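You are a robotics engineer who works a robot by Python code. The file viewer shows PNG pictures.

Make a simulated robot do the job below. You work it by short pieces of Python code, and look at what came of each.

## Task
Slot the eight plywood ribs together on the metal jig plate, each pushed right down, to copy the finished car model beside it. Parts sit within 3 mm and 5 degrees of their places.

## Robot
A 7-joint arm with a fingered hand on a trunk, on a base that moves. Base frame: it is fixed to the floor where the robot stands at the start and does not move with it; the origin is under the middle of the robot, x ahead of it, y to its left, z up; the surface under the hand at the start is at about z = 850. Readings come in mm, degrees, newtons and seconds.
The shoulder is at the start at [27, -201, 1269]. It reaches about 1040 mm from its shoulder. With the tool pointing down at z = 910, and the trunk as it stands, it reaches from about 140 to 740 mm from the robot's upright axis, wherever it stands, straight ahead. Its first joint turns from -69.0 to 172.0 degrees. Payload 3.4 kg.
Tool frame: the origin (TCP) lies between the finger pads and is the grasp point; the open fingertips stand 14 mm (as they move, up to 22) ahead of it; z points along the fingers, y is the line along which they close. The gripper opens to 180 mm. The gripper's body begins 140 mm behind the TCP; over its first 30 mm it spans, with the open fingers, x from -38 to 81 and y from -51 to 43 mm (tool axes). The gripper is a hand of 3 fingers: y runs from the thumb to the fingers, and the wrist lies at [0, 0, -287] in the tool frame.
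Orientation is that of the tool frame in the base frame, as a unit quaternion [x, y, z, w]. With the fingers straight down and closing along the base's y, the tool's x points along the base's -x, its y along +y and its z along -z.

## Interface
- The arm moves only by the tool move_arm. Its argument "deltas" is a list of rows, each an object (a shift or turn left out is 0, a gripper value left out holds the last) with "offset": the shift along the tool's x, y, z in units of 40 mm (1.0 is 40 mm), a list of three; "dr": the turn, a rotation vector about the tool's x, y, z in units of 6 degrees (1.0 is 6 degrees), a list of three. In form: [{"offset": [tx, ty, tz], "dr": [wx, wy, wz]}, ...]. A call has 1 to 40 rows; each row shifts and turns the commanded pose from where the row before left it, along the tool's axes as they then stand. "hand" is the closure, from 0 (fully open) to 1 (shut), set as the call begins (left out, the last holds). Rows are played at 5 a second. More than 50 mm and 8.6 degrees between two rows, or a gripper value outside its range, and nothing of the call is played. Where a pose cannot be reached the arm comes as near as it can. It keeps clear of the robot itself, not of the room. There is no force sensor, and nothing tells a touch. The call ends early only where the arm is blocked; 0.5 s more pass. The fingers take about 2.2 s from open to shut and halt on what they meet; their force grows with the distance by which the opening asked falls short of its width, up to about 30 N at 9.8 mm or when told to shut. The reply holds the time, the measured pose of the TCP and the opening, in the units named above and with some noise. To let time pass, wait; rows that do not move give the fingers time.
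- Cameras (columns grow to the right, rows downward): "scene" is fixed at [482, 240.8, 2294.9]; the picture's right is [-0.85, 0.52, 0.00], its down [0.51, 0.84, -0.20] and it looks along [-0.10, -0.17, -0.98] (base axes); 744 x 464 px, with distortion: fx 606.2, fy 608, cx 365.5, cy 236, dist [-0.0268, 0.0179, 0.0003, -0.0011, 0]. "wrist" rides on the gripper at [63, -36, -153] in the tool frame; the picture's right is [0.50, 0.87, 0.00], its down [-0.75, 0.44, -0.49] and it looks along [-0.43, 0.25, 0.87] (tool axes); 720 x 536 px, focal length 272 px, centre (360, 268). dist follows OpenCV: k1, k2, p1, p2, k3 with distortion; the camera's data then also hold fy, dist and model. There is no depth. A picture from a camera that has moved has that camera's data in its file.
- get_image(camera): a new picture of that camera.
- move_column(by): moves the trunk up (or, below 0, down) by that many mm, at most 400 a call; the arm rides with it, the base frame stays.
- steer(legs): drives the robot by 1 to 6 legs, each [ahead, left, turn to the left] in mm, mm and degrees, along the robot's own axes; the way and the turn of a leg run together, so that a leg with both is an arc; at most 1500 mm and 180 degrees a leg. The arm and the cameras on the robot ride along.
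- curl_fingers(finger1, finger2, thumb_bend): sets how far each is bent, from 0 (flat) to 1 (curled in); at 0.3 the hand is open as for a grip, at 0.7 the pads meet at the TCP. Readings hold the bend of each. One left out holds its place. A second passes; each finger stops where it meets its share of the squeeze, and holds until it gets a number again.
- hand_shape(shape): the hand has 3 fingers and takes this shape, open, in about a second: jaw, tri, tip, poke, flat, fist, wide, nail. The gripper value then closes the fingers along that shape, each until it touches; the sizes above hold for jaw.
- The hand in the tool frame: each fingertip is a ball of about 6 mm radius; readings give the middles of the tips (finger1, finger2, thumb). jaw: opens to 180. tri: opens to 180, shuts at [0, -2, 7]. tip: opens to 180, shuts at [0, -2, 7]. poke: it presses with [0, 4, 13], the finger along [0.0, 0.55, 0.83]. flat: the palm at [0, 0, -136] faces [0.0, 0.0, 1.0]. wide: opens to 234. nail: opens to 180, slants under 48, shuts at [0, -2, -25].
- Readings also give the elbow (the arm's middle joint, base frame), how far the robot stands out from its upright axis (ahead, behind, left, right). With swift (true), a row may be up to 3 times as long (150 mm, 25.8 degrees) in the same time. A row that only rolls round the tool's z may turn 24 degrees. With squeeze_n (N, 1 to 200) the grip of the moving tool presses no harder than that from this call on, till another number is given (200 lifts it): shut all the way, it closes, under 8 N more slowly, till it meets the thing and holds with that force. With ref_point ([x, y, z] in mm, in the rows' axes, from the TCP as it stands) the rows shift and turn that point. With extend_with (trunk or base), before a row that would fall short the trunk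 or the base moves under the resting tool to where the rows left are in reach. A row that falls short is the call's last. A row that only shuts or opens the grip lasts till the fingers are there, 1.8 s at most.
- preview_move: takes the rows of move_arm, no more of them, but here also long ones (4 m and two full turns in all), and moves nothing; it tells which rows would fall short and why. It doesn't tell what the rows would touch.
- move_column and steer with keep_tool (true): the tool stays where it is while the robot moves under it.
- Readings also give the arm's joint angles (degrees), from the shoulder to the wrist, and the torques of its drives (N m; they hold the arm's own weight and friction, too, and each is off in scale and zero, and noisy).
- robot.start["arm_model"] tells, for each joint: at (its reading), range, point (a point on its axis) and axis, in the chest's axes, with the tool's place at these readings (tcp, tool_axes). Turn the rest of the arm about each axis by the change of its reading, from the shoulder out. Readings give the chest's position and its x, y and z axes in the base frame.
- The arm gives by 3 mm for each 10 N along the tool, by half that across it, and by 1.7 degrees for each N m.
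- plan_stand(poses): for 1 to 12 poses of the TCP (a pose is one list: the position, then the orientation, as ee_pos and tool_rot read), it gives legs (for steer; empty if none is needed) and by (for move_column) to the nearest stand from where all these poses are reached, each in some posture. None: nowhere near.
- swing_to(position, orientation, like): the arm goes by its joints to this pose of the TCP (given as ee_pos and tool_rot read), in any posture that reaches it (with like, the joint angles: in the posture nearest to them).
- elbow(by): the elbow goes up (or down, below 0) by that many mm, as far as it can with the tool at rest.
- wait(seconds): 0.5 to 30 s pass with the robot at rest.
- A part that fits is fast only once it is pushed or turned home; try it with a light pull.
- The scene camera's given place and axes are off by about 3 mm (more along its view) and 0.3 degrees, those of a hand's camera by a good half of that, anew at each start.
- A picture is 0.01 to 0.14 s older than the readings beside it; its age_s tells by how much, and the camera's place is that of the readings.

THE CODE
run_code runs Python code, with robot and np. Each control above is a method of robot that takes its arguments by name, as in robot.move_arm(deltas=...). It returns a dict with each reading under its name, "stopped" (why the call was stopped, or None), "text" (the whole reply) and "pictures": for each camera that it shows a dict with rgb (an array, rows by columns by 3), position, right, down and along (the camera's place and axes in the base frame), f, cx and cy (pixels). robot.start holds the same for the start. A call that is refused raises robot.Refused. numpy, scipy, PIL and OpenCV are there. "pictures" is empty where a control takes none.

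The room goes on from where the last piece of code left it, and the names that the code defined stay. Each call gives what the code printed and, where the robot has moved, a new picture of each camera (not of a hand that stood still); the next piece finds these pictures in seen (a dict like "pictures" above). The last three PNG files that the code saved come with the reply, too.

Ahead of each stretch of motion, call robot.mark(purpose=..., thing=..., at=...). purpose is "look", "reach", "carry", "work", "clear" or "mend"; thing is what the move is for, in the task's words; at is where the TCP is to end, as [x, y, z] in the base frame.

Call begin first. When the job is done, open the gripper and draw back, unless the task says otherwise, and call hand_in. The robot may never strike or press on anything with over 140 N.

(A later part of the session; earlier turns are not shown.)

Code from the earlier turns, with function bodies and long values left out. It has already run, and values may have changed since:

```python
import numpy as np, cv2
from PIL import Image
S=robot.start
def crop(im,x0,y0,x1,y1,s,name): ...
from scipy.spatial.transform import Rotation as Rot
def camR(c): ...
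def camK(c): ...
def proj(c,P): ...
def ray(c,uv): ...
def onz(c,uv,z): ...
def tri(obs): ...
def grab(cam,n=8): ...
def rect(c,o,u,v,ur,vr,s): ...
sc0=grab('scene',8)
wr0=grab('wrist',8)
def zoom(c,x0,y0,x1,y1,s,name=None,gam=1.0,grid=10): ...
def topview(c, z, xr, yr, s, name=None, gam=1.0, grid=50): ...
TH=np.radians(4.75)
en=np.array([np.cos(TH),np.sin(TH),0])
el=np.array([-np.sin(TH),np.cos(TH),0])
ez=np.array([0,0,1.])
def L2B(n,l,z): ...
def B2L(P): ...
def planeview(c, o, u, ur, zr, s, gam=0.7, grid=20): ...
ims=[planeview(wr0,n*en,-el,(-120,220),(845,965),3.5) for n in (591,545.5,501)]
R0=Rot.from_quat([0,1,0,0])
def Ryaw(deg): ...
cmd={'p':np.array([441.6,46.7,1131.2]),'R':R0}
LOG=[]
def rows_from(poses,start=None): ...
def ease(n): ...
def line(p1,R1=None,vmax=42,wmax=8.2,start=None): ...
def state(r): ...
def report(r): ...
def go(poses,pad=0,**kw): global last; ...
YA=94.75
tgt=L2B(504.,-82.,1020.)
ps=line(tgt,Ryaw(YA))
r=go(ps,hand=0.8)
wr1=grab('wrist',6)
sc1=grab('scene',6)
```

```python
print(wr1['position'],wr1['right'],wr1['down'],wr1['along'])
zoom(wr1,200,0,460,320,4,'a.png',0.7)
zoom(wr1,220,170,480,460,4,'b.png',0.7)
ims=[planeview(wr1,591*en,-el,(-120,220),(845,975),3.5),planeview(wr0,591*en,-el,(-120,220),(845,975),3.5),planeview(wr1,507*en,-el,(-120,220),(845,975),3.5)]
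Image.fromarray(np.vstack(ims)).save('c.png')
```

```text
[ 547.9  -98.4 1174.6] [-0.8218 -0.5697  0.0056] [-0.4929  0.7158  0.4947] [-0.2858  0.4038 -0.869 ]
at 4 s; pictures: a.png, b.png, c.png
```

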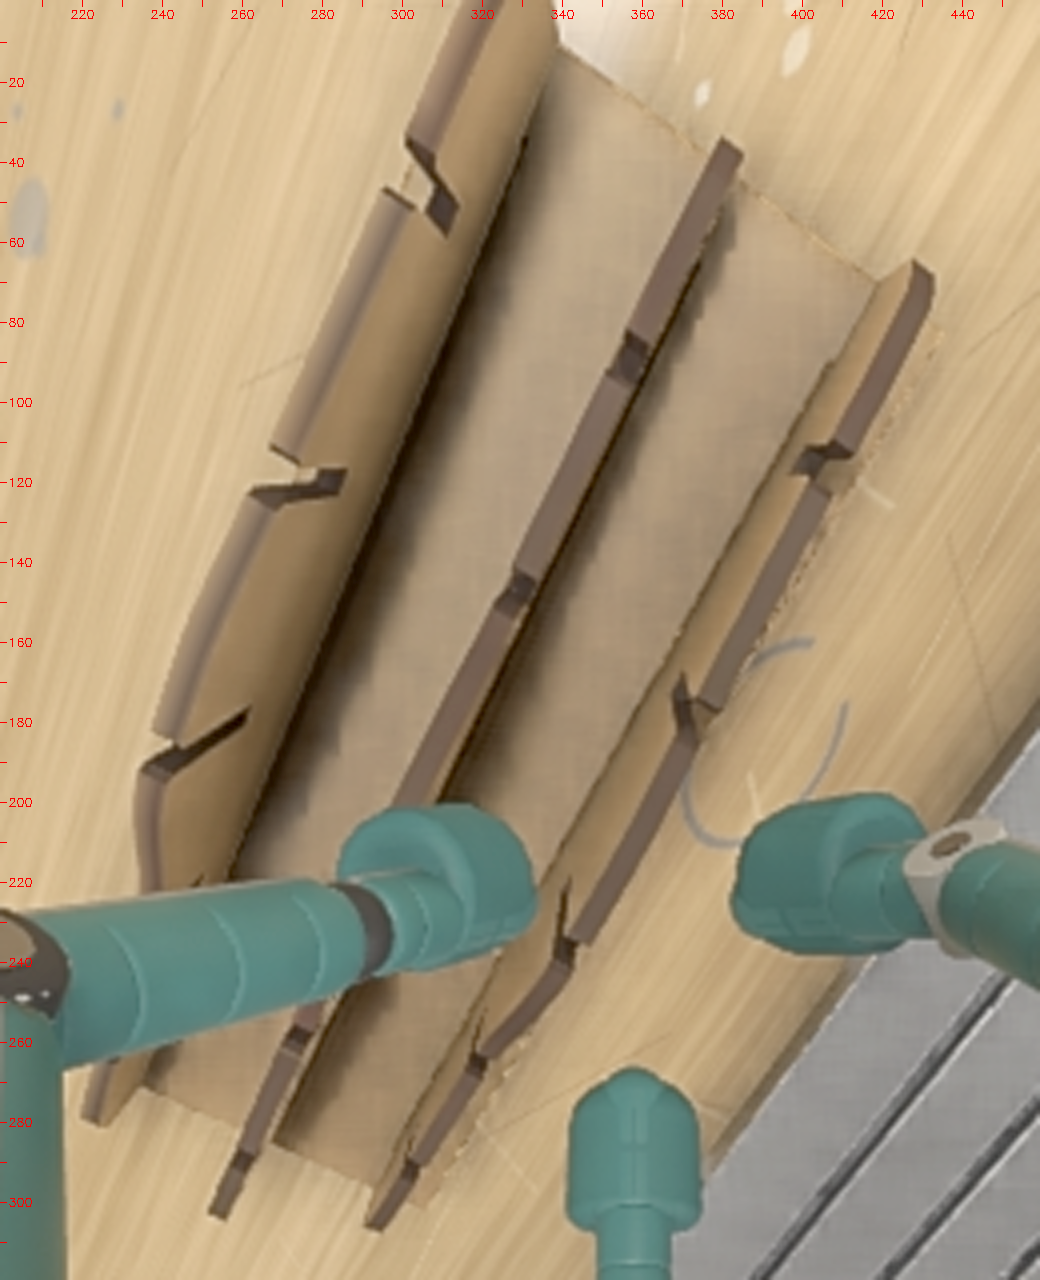

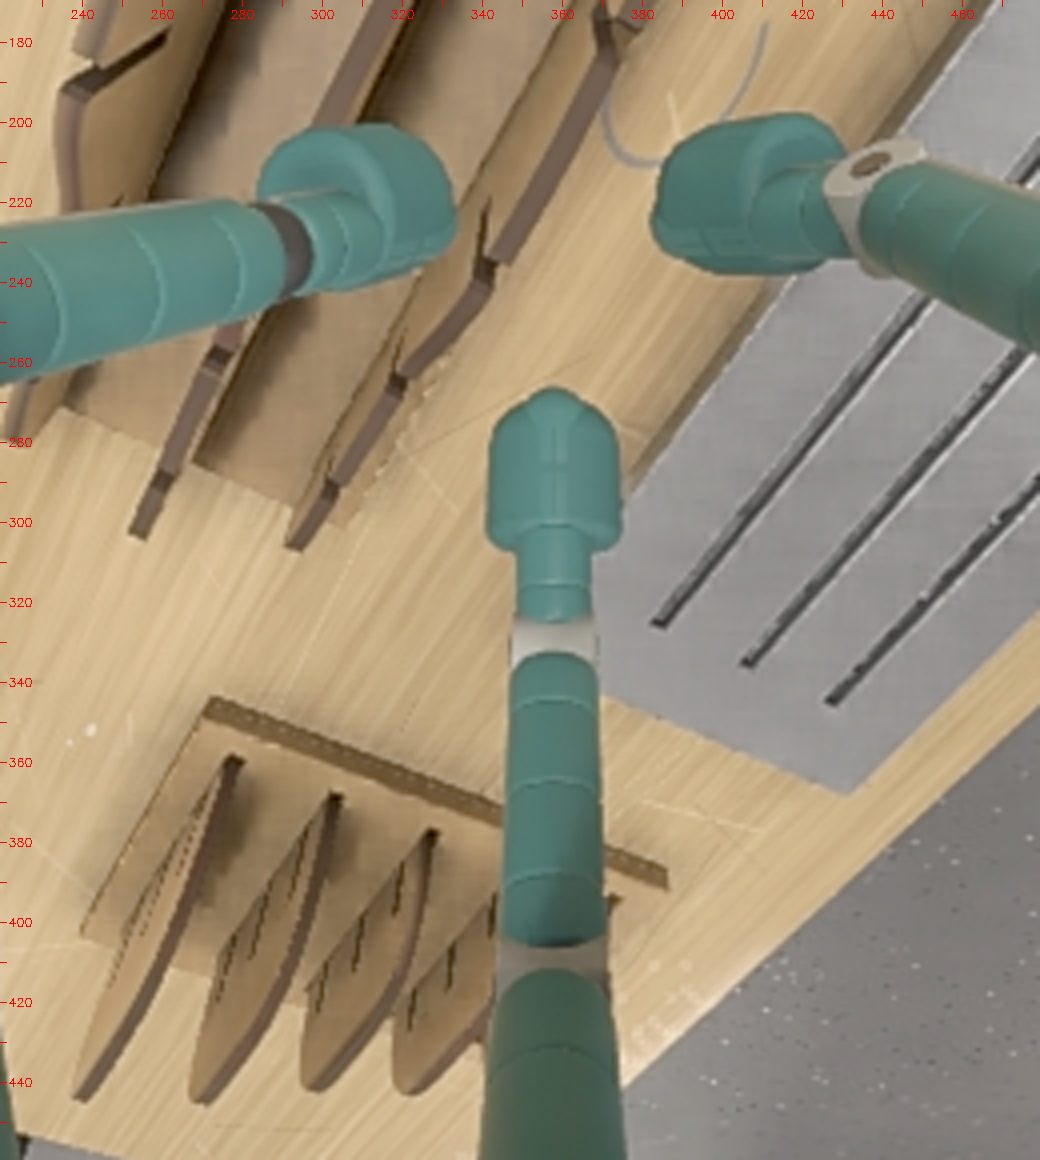

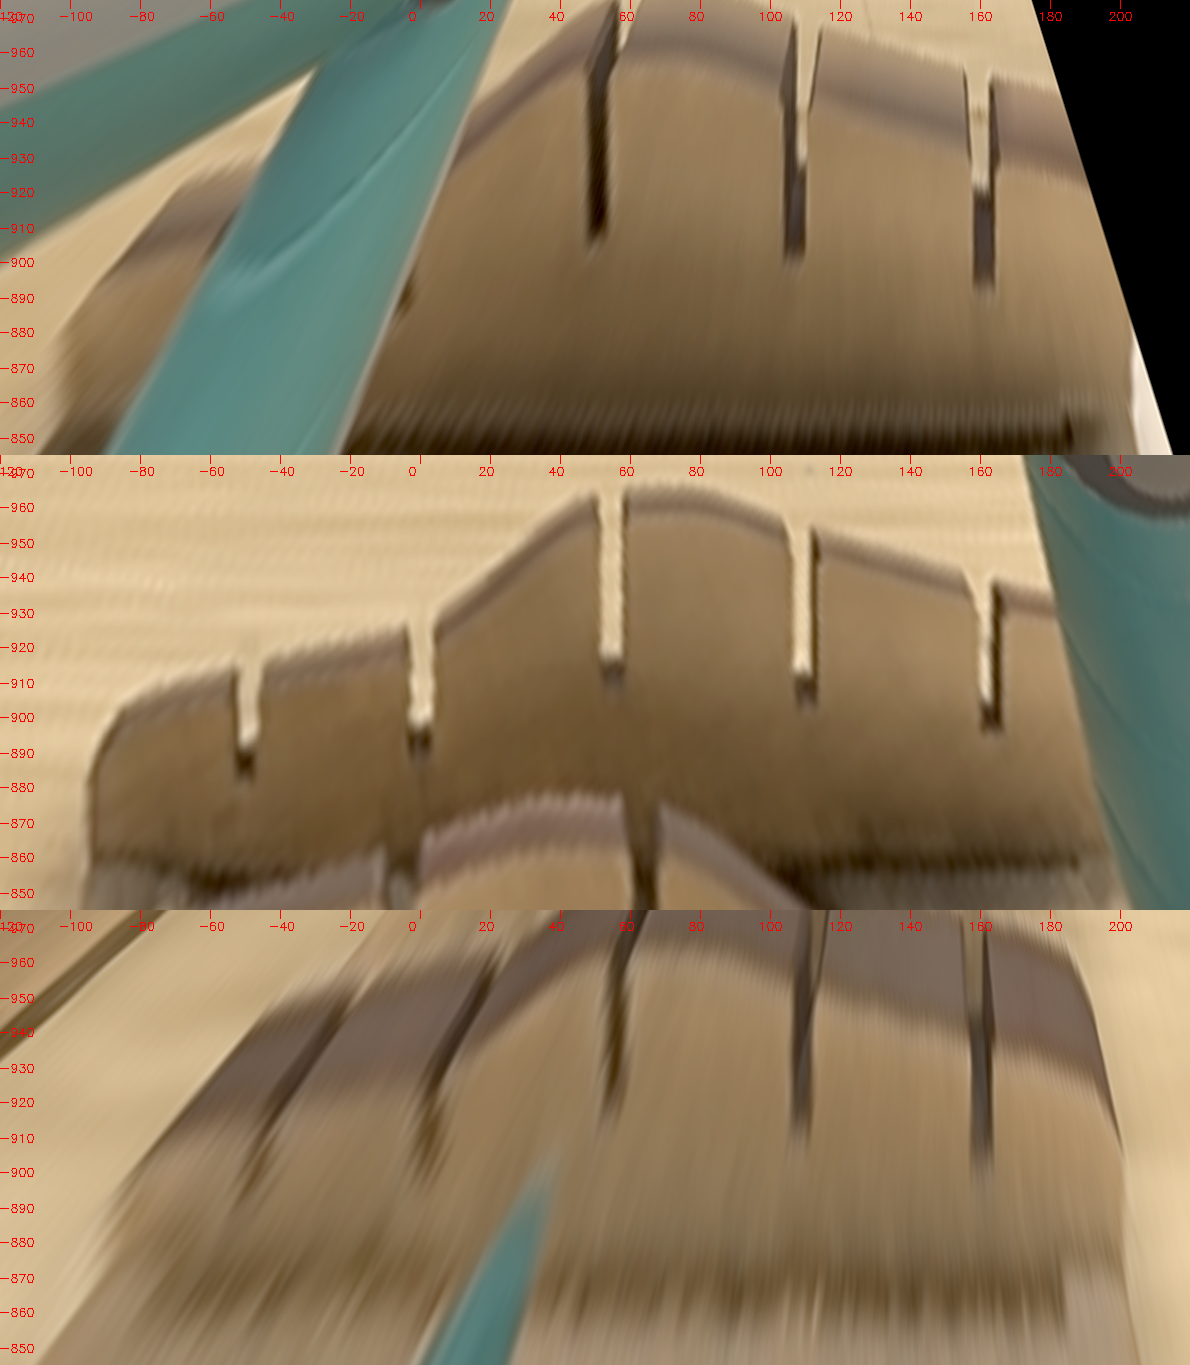

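```python
def camtool(c,r):
    p,R=state(r); d=dict(c)
    d['position']=R.inv().apply(c['position']-p)
    for k in ('right','down','along'): d[k]=R.inv().apply(c[k])
    return d
ct=camtool(wr1,last); print({k:np.round(ct[k],4) for k in ('position','right','down','along')})
ct0=camtool(wr0,S); print({k:np.round(ct0[k],4) for k in ('position','right','down','along')})
im=rect(ct,[0,0,0],[0,1,0],[0,0,1],(-110,20),(-130,30),6).copy()
for y in range(-110,20,10):
    cv2.line(im,((y+110)*6,0),((y+110)*6,8),(255,0,0)); cv2.putText(im,str(y),((y+110)*6-10,20),0,0.4,(255,0,0))
for z in range(-130,30,10):
    cv2.line(im,(0,(z+130)*6),(8,(z+130)*6),(255,0,0)); cv2.putText(im,str(z),(10,(z+130)*6+4),0,0.4,(255,0,0))
cv2.circle(im,(int((-25.3+110)*6),int((7.2+130)*6)),36,(255,255,0),1)
Image.fromarray(im).save('a.png')
a=topview(wr0,859,(220,720),(-240,420),2,None); b=topview(wr1,859,(220,720),(-240,420),2,'c.png')
Image.fromarray(np.dstack([a[...,1],b[...,1],b[...,1]])).save('b.png')
```

```text
{'position': array([  61.303 ,  -35.2085, -153.9257]), 'right': array([0.4992, 0.8664, 0.0016]), 'down': array([-0.7546,  0.4357, -0.4908]), 'along': array([-0.4259,  0.2438,  0.8712])}
{'position': array([  63.2,  -36.8, -151.6]), 'right': array([ 0.5009,  0.8655, -0.0011]), 'down': array([-0.7537,  0.4355, -0.4923]), 'along': array([-0.4256,  0.2474,  0.8704])}
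at 4 s; pictures: a.png, c.png, b.png
```

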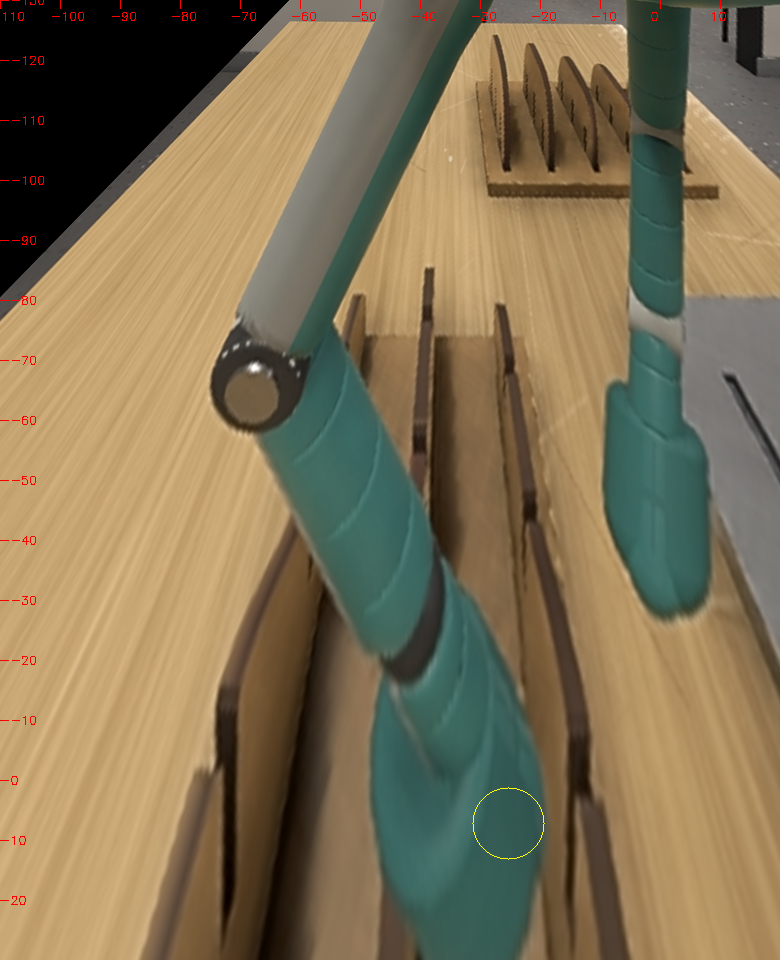

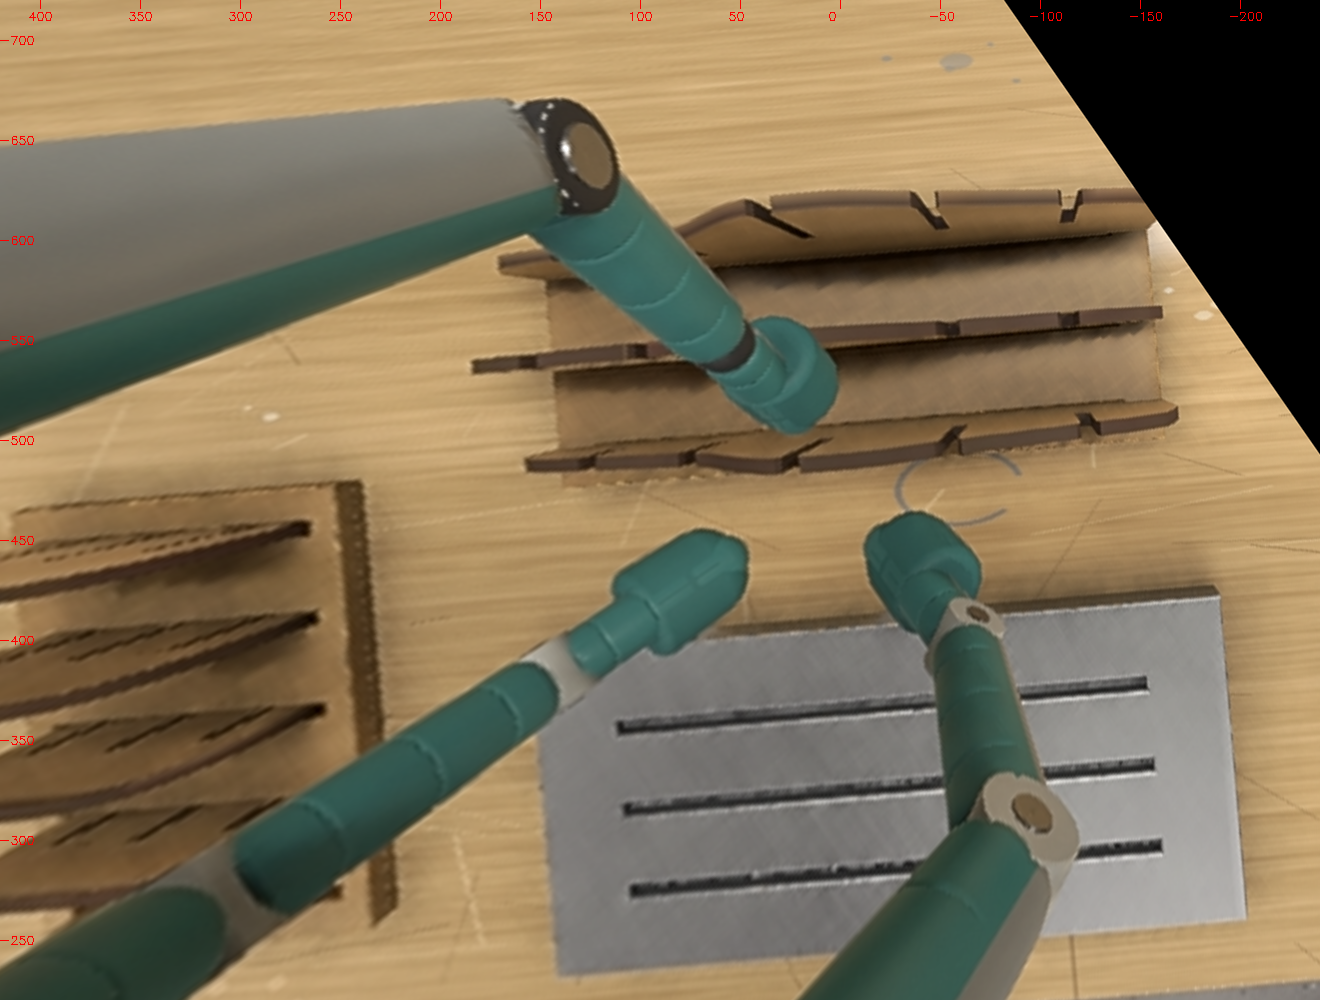

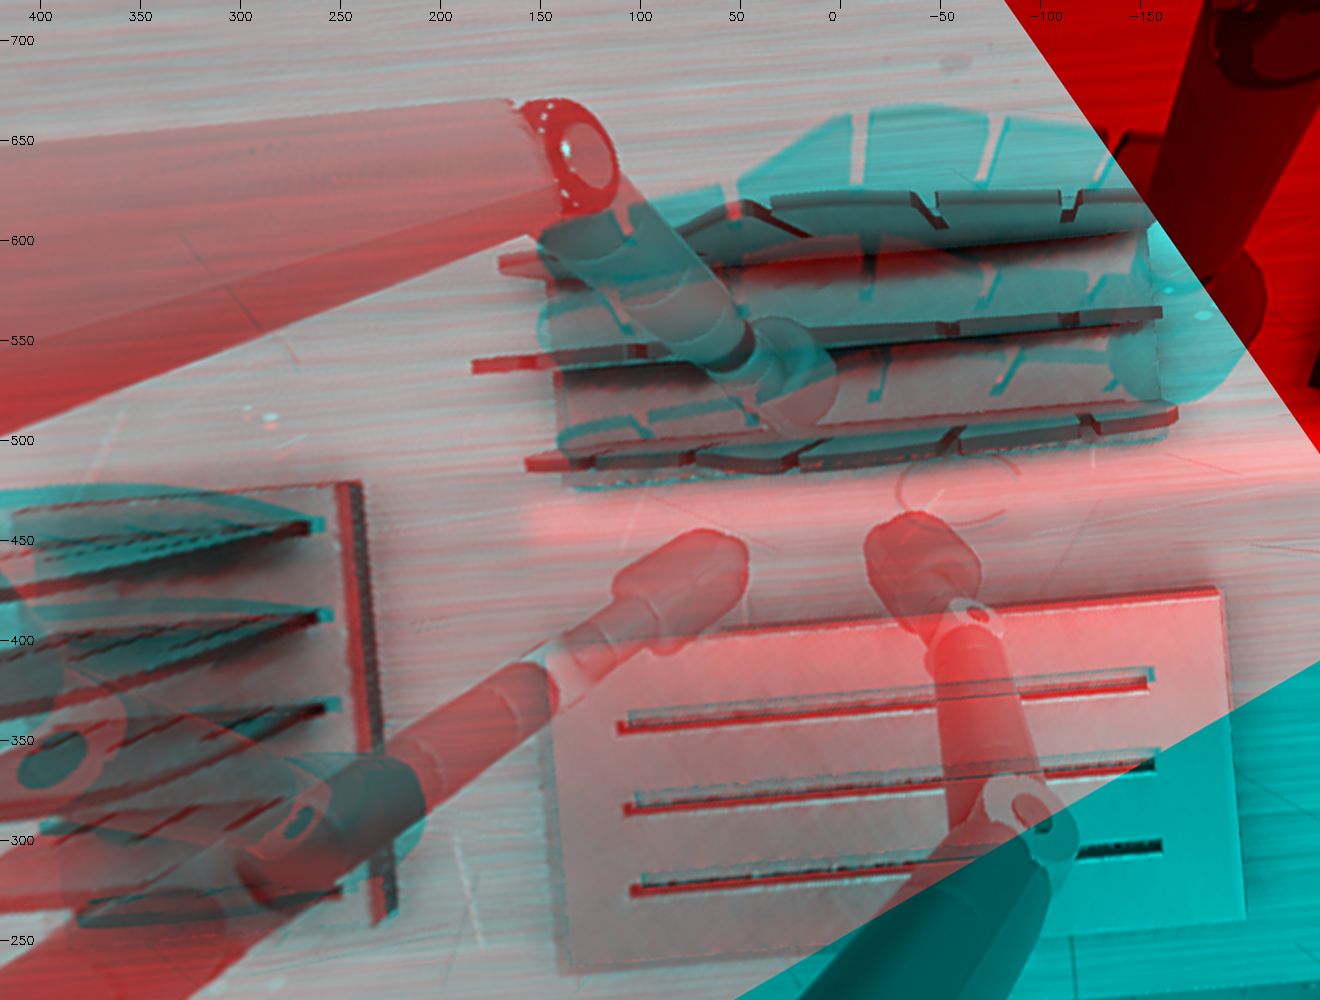

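```python
for c in (S['pictures']['wrist'],wr0,last['pictures']['wrist'],seen['wrist'],wr1,robot.get_image(camera='wrist')['pictures']['wrist']):
    print(c['position'],c['right'],c['down'],c['along'],c['age_s'],c['f'])
AM=S['arm_model']
def fk(r):
    q=np.radians(np.array(r['joint angles'])-np.array(AM['at']))
    p=np.array(AM['tcp'],float); Rm=np.array(AM['tool_axes'],float).T
    for i in range(6,-1,-1):
        a=np.array(AM['axis'][i]); a=a/np.linalg.norm(a); Q=Rot.from_rotvec(a*q[i]); o=np.array(AM['point'][i])
        p=o+Q.apply(p-o); Rm=Q.as_matrix()@Rm
    C=np.array(r['chest axes']).T
    return np.array(r['chest position'])+C@p, Rot.from_matrix(C@Rm)
for r in (S,last):
    p,R=fk(r); print(p.round(1),r['ee_pos'],R.as_quat().round(4),r['tool_rot'])
topview(wr1,863,(230,450),(-220,170),3.5,'a.png',grid=20)
topview(wr0,863,(230,450),(-220,170),3.5,'b.png',grid=20)
topview(sc1,863,(230,450),(-220,170),3.5,'c.png',grid=20);
```

```text
Traceback (most recent call last):
  File "code9", line 2, in <module>
    for c in (S['pictures']['wrist'],wr0,last['pictures']['wrist'],seen['wrist'],wr1,robot.get_image(camera='wrist')['pictures']['wrist']):
                                         ~~~~~~~~~~~~~~~~^^^^^^^^^
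KeyError: 'wrist'
at 4 s; pictures: none, as the robot has not moved
```

```python
for c in (S['pictures']['wrist'],wr0,seen['wrist'],wr1,robot.get_image(camera='wrist')['pictures']['wrist']):
    print(c['position'],c['right'],c['down'],c['along'],c['age_s'],c['f'])
AM=S['arm_model']
def fk(r):
    q=np.radians(np.array(r['joint angles'])-np.array(AM['at']))
    p=np.array(AM['tcp'],float); Rm=np.array(AM['tool_axes'],float).T
    for i in range(6,-1,-1):
        a=np.array(AM['axis'][i]); a=a/np.linalg.norm(a); Q=Rot.from_rotvec(a*q[i]); o=np.array(AM['point'][i])
        p=o+Q.apply(p-o); Rm=Q.as_matrix()@Rm
    C=np.array(r['chest axes']).T
    return np.array(r['chest position'])+C@p, Rot.from_matrix(C@Rm)
for r in (S,last):
    p,R=fk(r); print(p.round(1),r['ee_pos'],R.as_quat().round(4),r['tool_rot'])
topview(wr1,863,(230,450),(-220,170),3.5,'a.png',grid=20)
topview(wr0,863,(230,450),(-220,170),3.5,'b.png',grid=20)
topview(sc1,863,(230,450),(-220,170),3.5,'c.png',grid=20);
```

```text
[ 378.4    9.9 1282.8] [-0.5009  0.8655  0.0011] [0.7537 0.4355 0.4923] [ 0.4256  0.2474 -0.8704] 0.076 271.5
[ 378.4    9.9 1282.8] [-0.5009  0.8655  0.0011] [0.7537 0.4355 0.4923] [ 0.4256  0.2474 -0.8704] 0.076 271.5
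[ 547.9  -98.4 1174.6] [-0.8218 -0.5697  0.0056] [-0.4929  0.7158  0.4947] [-0.2858  0.4038 -0.869 ] 0.095 271.5
[ 547.9  -98.4 1174.6] [-0.8218 -0.5697  0.0056] [-0.4929  0.7158  0.4947] [-0.2858  0.4038 -0.869 ] 0.095 271.5
[ 547.9  -98.4 1174.6] [-0.8218 -0.5697  0.0056] [-0.4929  0.7158  0.4947] [-0.2858  0.4038 -0.869 ] 0.095 271.5
[ 438.4   48.3 1133.4] [441.6, 46.7, 1131.2] [ 4.0e-04  1.0e+00 -6.0e-04  1.3e-03] [0.0, 1.0, 0.0, 0.0]
[ 503.5  -37.1 1023.7] [506.4, -40.3, 1021.0] [ 7.357e-01 -6.773e-01  3.000e-04  2.300e-03] [0.736, -0.677, -0.003, 0.003]
at 4 s; pictures: a.png, b.png, c.png
```

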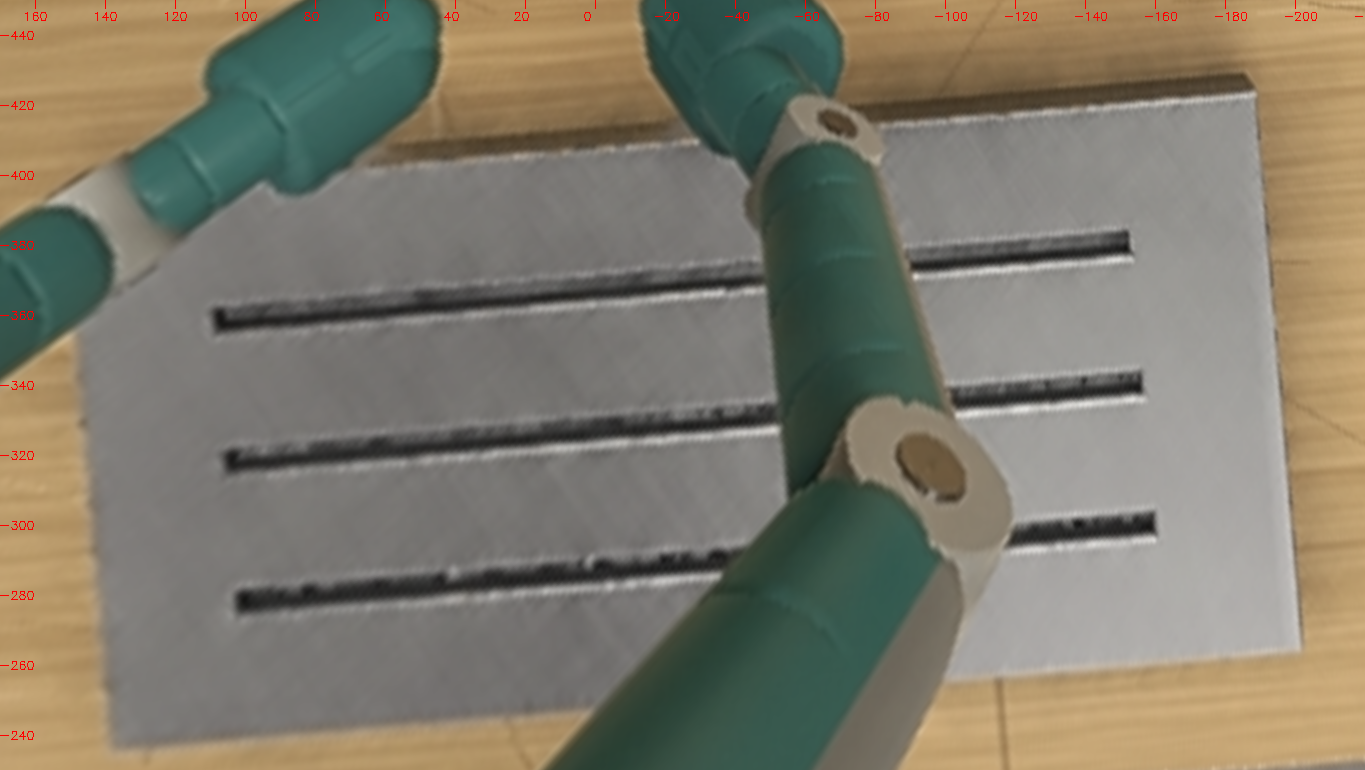

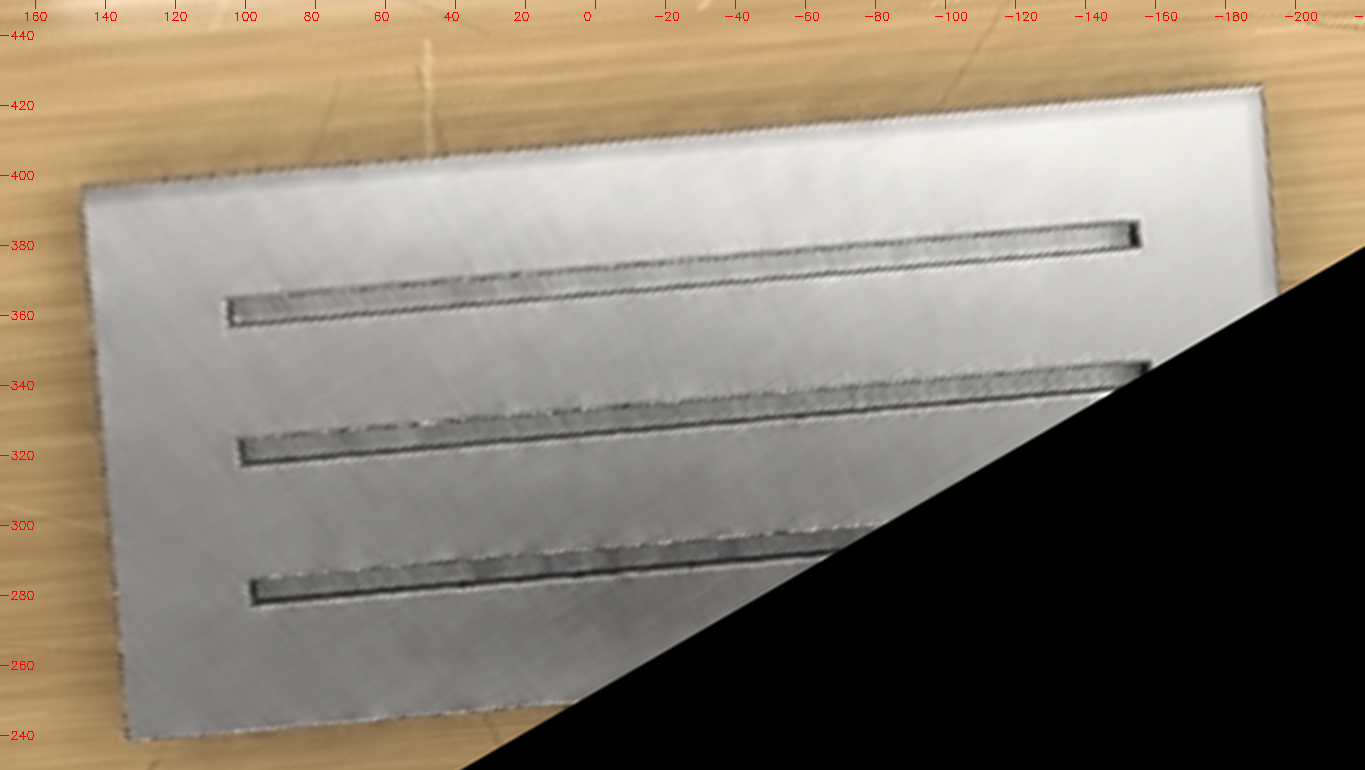

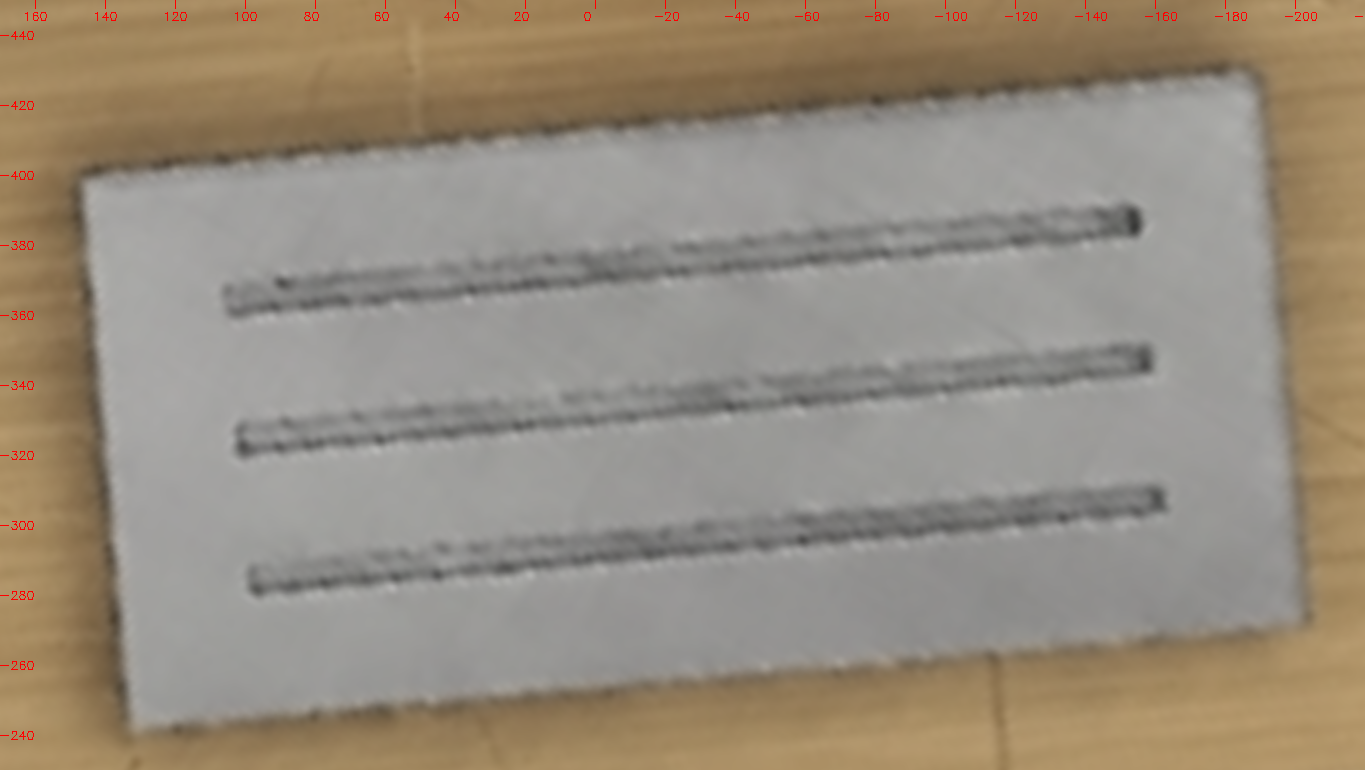

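```python
import time
a=zoom(wr1,220,20,330,200,6,None,0.7); b=zoom(wr1,315,50,445,250,6,None,0.7)
H=max(a.shape[0],b.shape[0])
Image.fromarray(np.hstack([np.pad(a,((0,H-a.shape[0]),(0,0),(0,0))),b])).save('a.png')
zoom(wr0,190,150,340,280,9,'b.png',0.7)
zoom(wr0,290,180,400,290,9,'c.png',0.7);
```

```text
at 4 s; pictures: a.png, b.png, c.png
```

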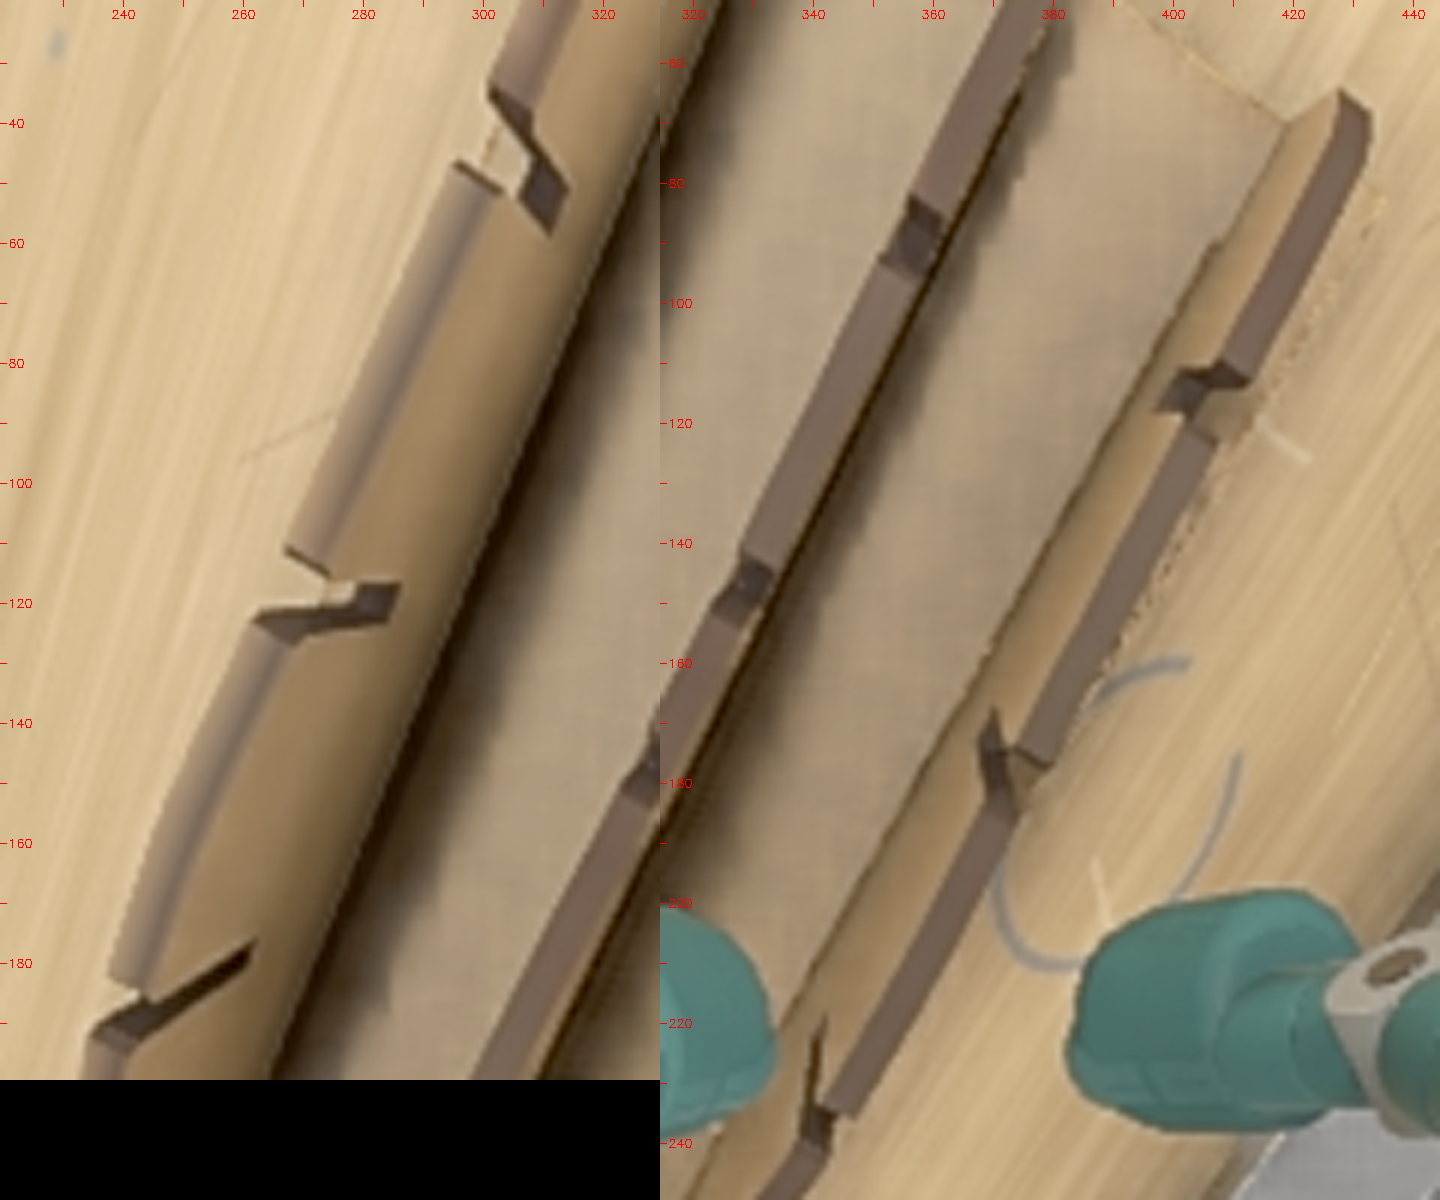

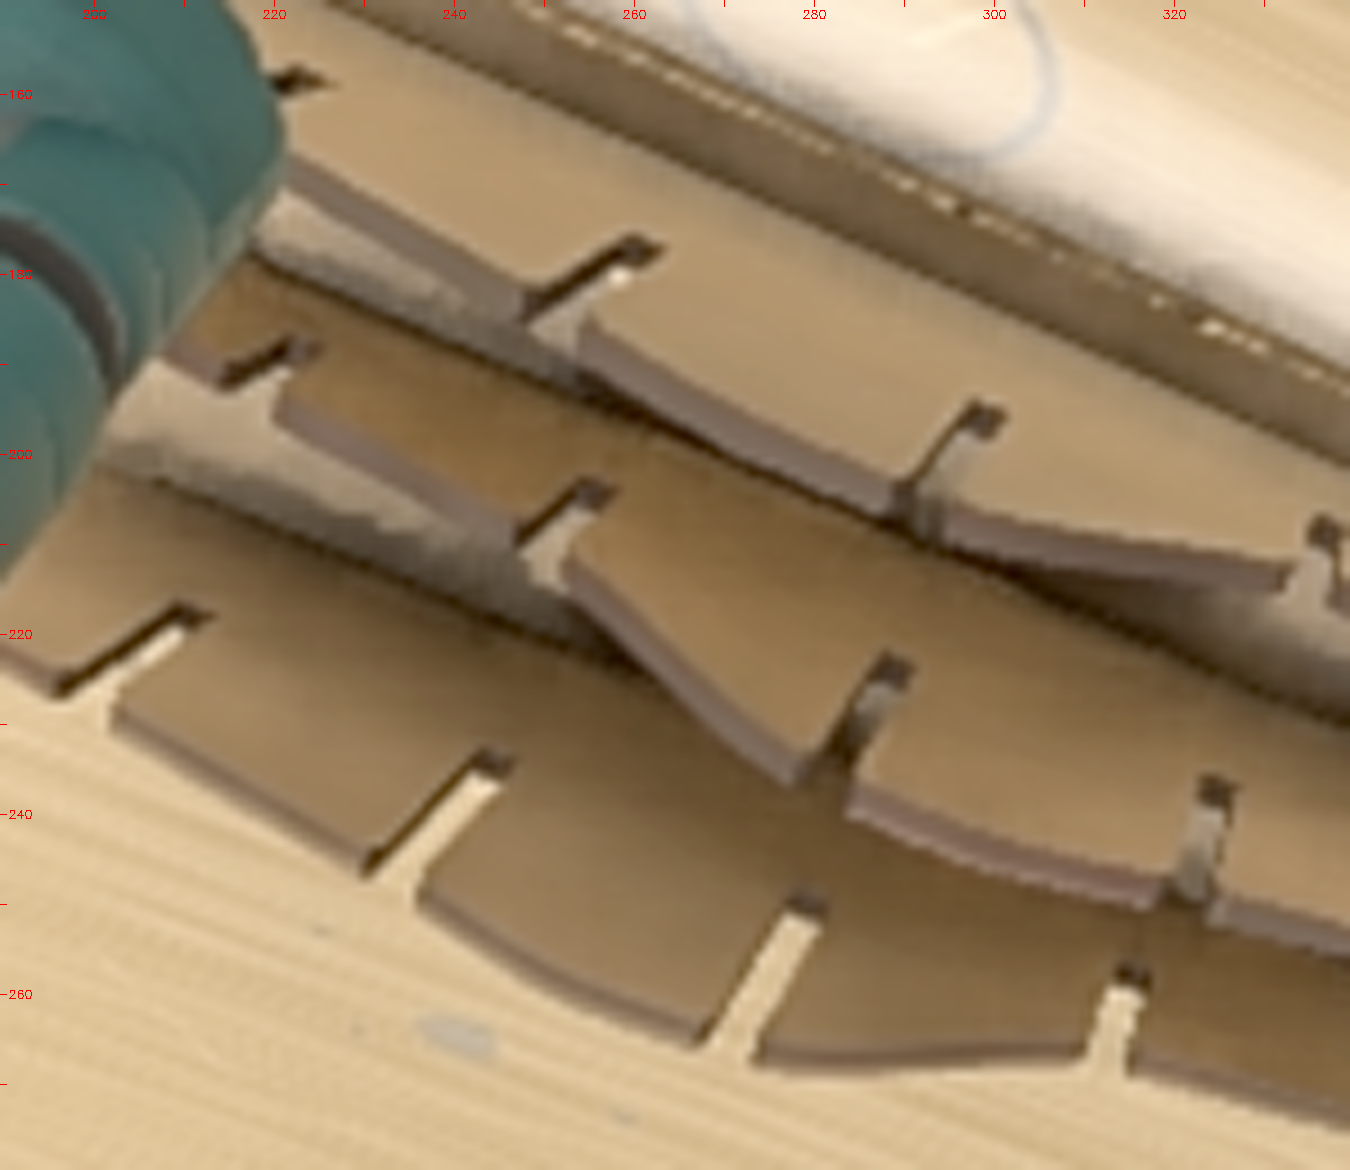

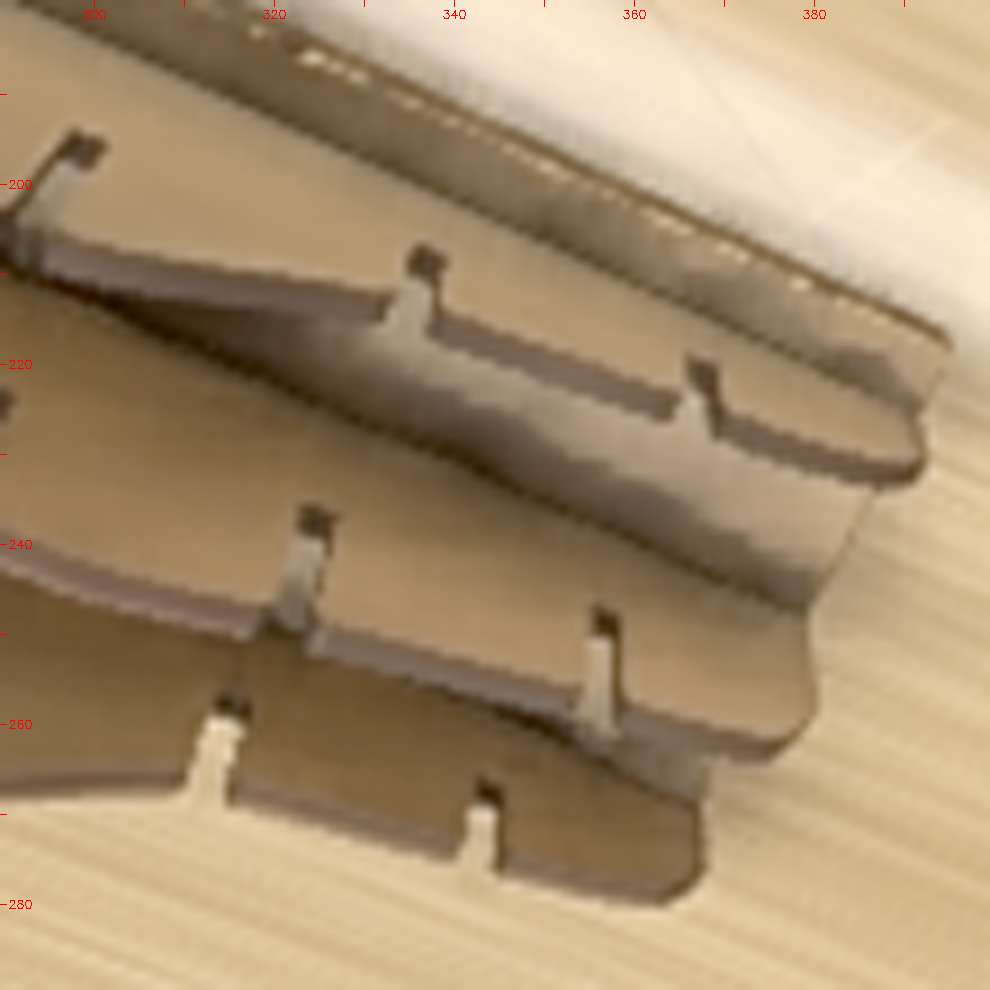

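```python
from scipy.optimize import least_squares
from scipy import ndimage as ndi
def gray(c):
    if 'g' not in c: c['g']=(c['flt'] if 'flt' in c else c['rgb'].astype(np.float32))@np.array([.4,.45,.15],np.float32)
    return c['g']
def tablemask(c):
    f=cv2.GaussianBlur(c['rgb'].astype(np.float32),(0,0),1.0)
    R,G,B=f[...,0],f[...,1],f[...,2]
    return (R>150)&(R-B>25)&(R>G)
def rectg(c,z,xr,yr,s,img=None):
    X,Y=np.meshgrid(np.arange(xr[0],xr[1],1/s),np.arange(yr[0],yr[1],1/s))
    P=np.stack([X,Y,np.full_like(X,z)],-1); uv=proj(c,P).astype(np.float32)
    dep=(P-c['position'])@camR(c)[2]
    uv[dep<20]=-100
    return cv2.remap((gray(c) if img is None else img).astype(np.float32),uv[...,0],uv[...,1],cv2.INTER_LINEAR)
def boxmask(c,boxes):
    m=np.zeros(c['rgb'].shape[:2],np.uint8)
    for P in boxes:
        X=(P-c['position'])@camR(c)[2]
        if (X<10).all(): continue
        # sample densely so that parts behind the camera are dropped
        Q=np.array([a+(b-a)*t for a in P for b in P for t in np.linspace(0,1,9)])
        Q=Q[(Q-c['position'])@camR(c)[2]>25]
        if len(Q)<3: continue
        uv=np.clip(proj(c,Q),-5000,5000).astype(np.int32); cv2.fillConvexPoly(m,cv2.convexHull(uv),1)
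    return m>0
def Lbox(n,l,z): return np.array([L2B(a,b,c_) for a in n for b in l for c_ in z])
mc=np.array([540,-430,0.]); ml=np.array([0.34,0.94,0]); mn=np.array([0.94,-0.34,0])
OBJ=[Lbox((240,415),(-233,122),(848,866)),Lbox((478,620),(-215,105),(848,866)),Lbox((495,602),(-210,100),(848,968)),Lbox((265,510),(195,370),(848,866)),Lbox((285,490),(210,355),(848,965)),
     np.array([mc+a*mn+b*ml+z*ez for a in (-100,100) for b in (-190,190) for z in (848,960)])]
def hp(im,m,s1=1.2,s2=6):
    m=m.astype(np.float32); L=np.log(np.maximum(im,5))*m
    return (cv2.GaussianBlur(L,(0,0),s1)/np.maximum(cv2.GaussianBlur(m,(0,0),s1),1e-3)-cv2.GaussianBlur(L,(0,0),s2)/np.maximum(cv2.GaussianBlur(m,(0,0),s2),1e-3))*m
XR=(170,900);YR=(-450,520)
def tablerect(c,z=850,extra=[]):
    m=cv2.erode((tablemask(c)&~boxmask(c,OBJ+extra)).astype(np.uint8),np.ones((5,5),np.uint8))
    mr=rectg(c,z,XR,YR,1,m)>0.99
    return hp(rectg(c,z,XR,YR,1),mr),mr
a,ma=tablerect(wr0); b,mb=tablerect(wr1)
Image.fromarray(np.clip(128+np.hstack([a,b])*1500,0,255).astype(np.uint8)).save('a.png')
```

```text
at 4 s; pictures: a.png
```

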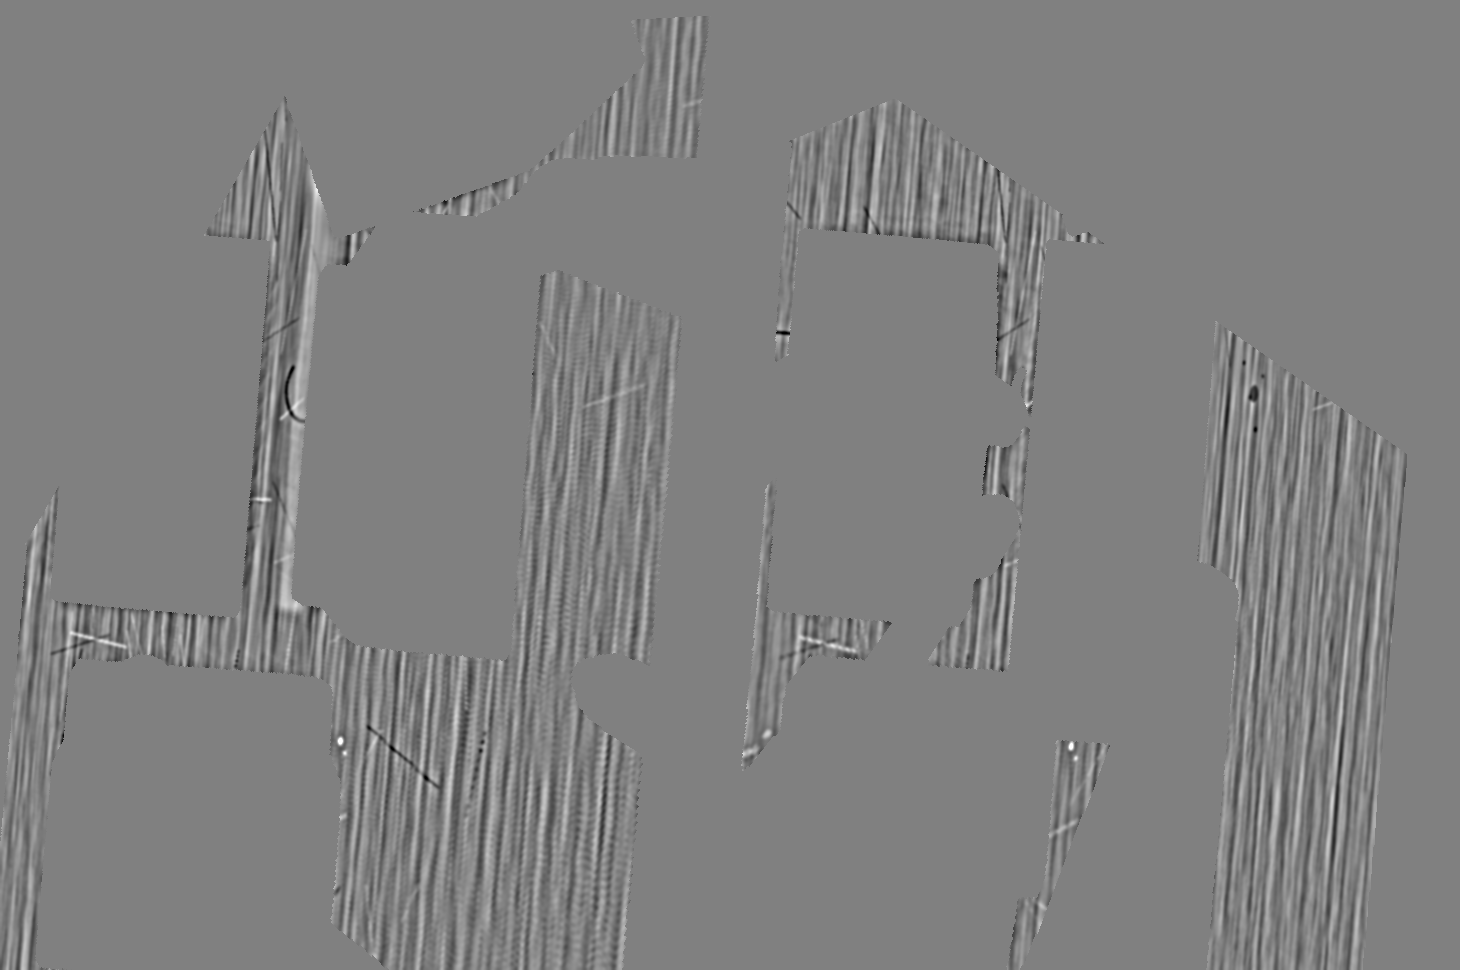

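```python
pts={'far s4c':((261.7,123.2),(235.6,249.5)),'far s4r':((266.7,111.5),(230.4,246.9)),'far s3r':((237.5,182),(266.9,266.2)),'far s3f':((233.8,192.3),(273.1,268.1)),
'far s5c':((294.8,47.5),(201.7,230)),'far s5r':((300.8,33.7),(196.2,227.3)),
'near s4r':((373.2,174.2),(247.5,185.4)),'near s4c':((368.7,184.8),(253.4,188.6)),'near s3r':((341.5,232.8),(288.2,207.5)),'near s3f':((338.3,240.3),(294.2,210)),
'near s2c':((316.8,262.5),(332,215.5)),'near s2f':((314.5,268),(337.5,217)),
'mid s2f':((327.8,140.8),(246.7,210.4)),'mid s2c':((322.5,151.5),(251.9,213.7)),'mid s1f':((356,81.5),(214,192.7)),'mid s1c':((350,93.3),(219.5,196)),
'mid s4r':((268.5,261),(323.5,252)),'mid s5c':((256.5,286.5),(353,260))}
for k,(a,b) in pts.items():
    p,e=tri([(wr1,a),(wr0,b)]); print(k,B2L(p).round(1),e)
```

```text
far s4c [ 594.2 -104.2  951.5] [1.49, 1.49]
far s4r [ 594.7 -112.3  948.8] [1.09, 1.09]
far s3r [594.6 -58.3 960.9] [0.85, 0.85]
far s3f [594.2 -49.6 961. ] [1.3, 1.3]
far s5c [ 595.  -156.8  934.7] [1.21, 1.21]
far s5r [ 595.4 -165.6  932.1] [0.72, 0.72]
near s4r [ 505.4 -112.7  943.8] [0.75, 0.75]
near s4c [ 504.7 -104.2  947.5] [0.78, 0.78]
near s3r [505.7 -58.3 955.2] [0.1, 0.1]
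near s3f [505.1 -50.8 955.9] [0.16, 0.16]
near s2c [506.1  -2.8 919.3] [1.96, 1.96]
near s2f [505.2   5.1 918.4] [2.0, 2.0]
mid s2f [ 550. -113.  916.] [0.75, 0.75]
mid s2c [ 549.7 -104.   920.6] [1.12, 1.12]
mid s1f [ 550.4 -163.1  903.1] [0.9, 0.9]
mid s1c [ 550.2 -153.6  907.1] [1.31, 1.31]
mid s4r [550.3   4.8 945.1] [1.36, 1.36]
mid s5c [551.2  49.8 930.8] [1.37, 1.37]
at 4 s; pictures: none, as the robot has not moved
```

```python
topview(wr0,863,(440,720),(-440,-220),4,'a.png',0.6,grid=20)
topview(sc0,863,(400,720),(-660,-220),3,'b.png',0.6,grid=20)
print(onz(wr0,[(147,120),(94,196.5),(20,3)],863))
```

```text
[[ 528.58806351 -236.53725096  863.        ]
 [ 679.40596214 -290.02014264  863.        ]
 [ 476.88151429 -381.72499814  863.        ]]
at 4 s; pictures: a.png, b.png
```

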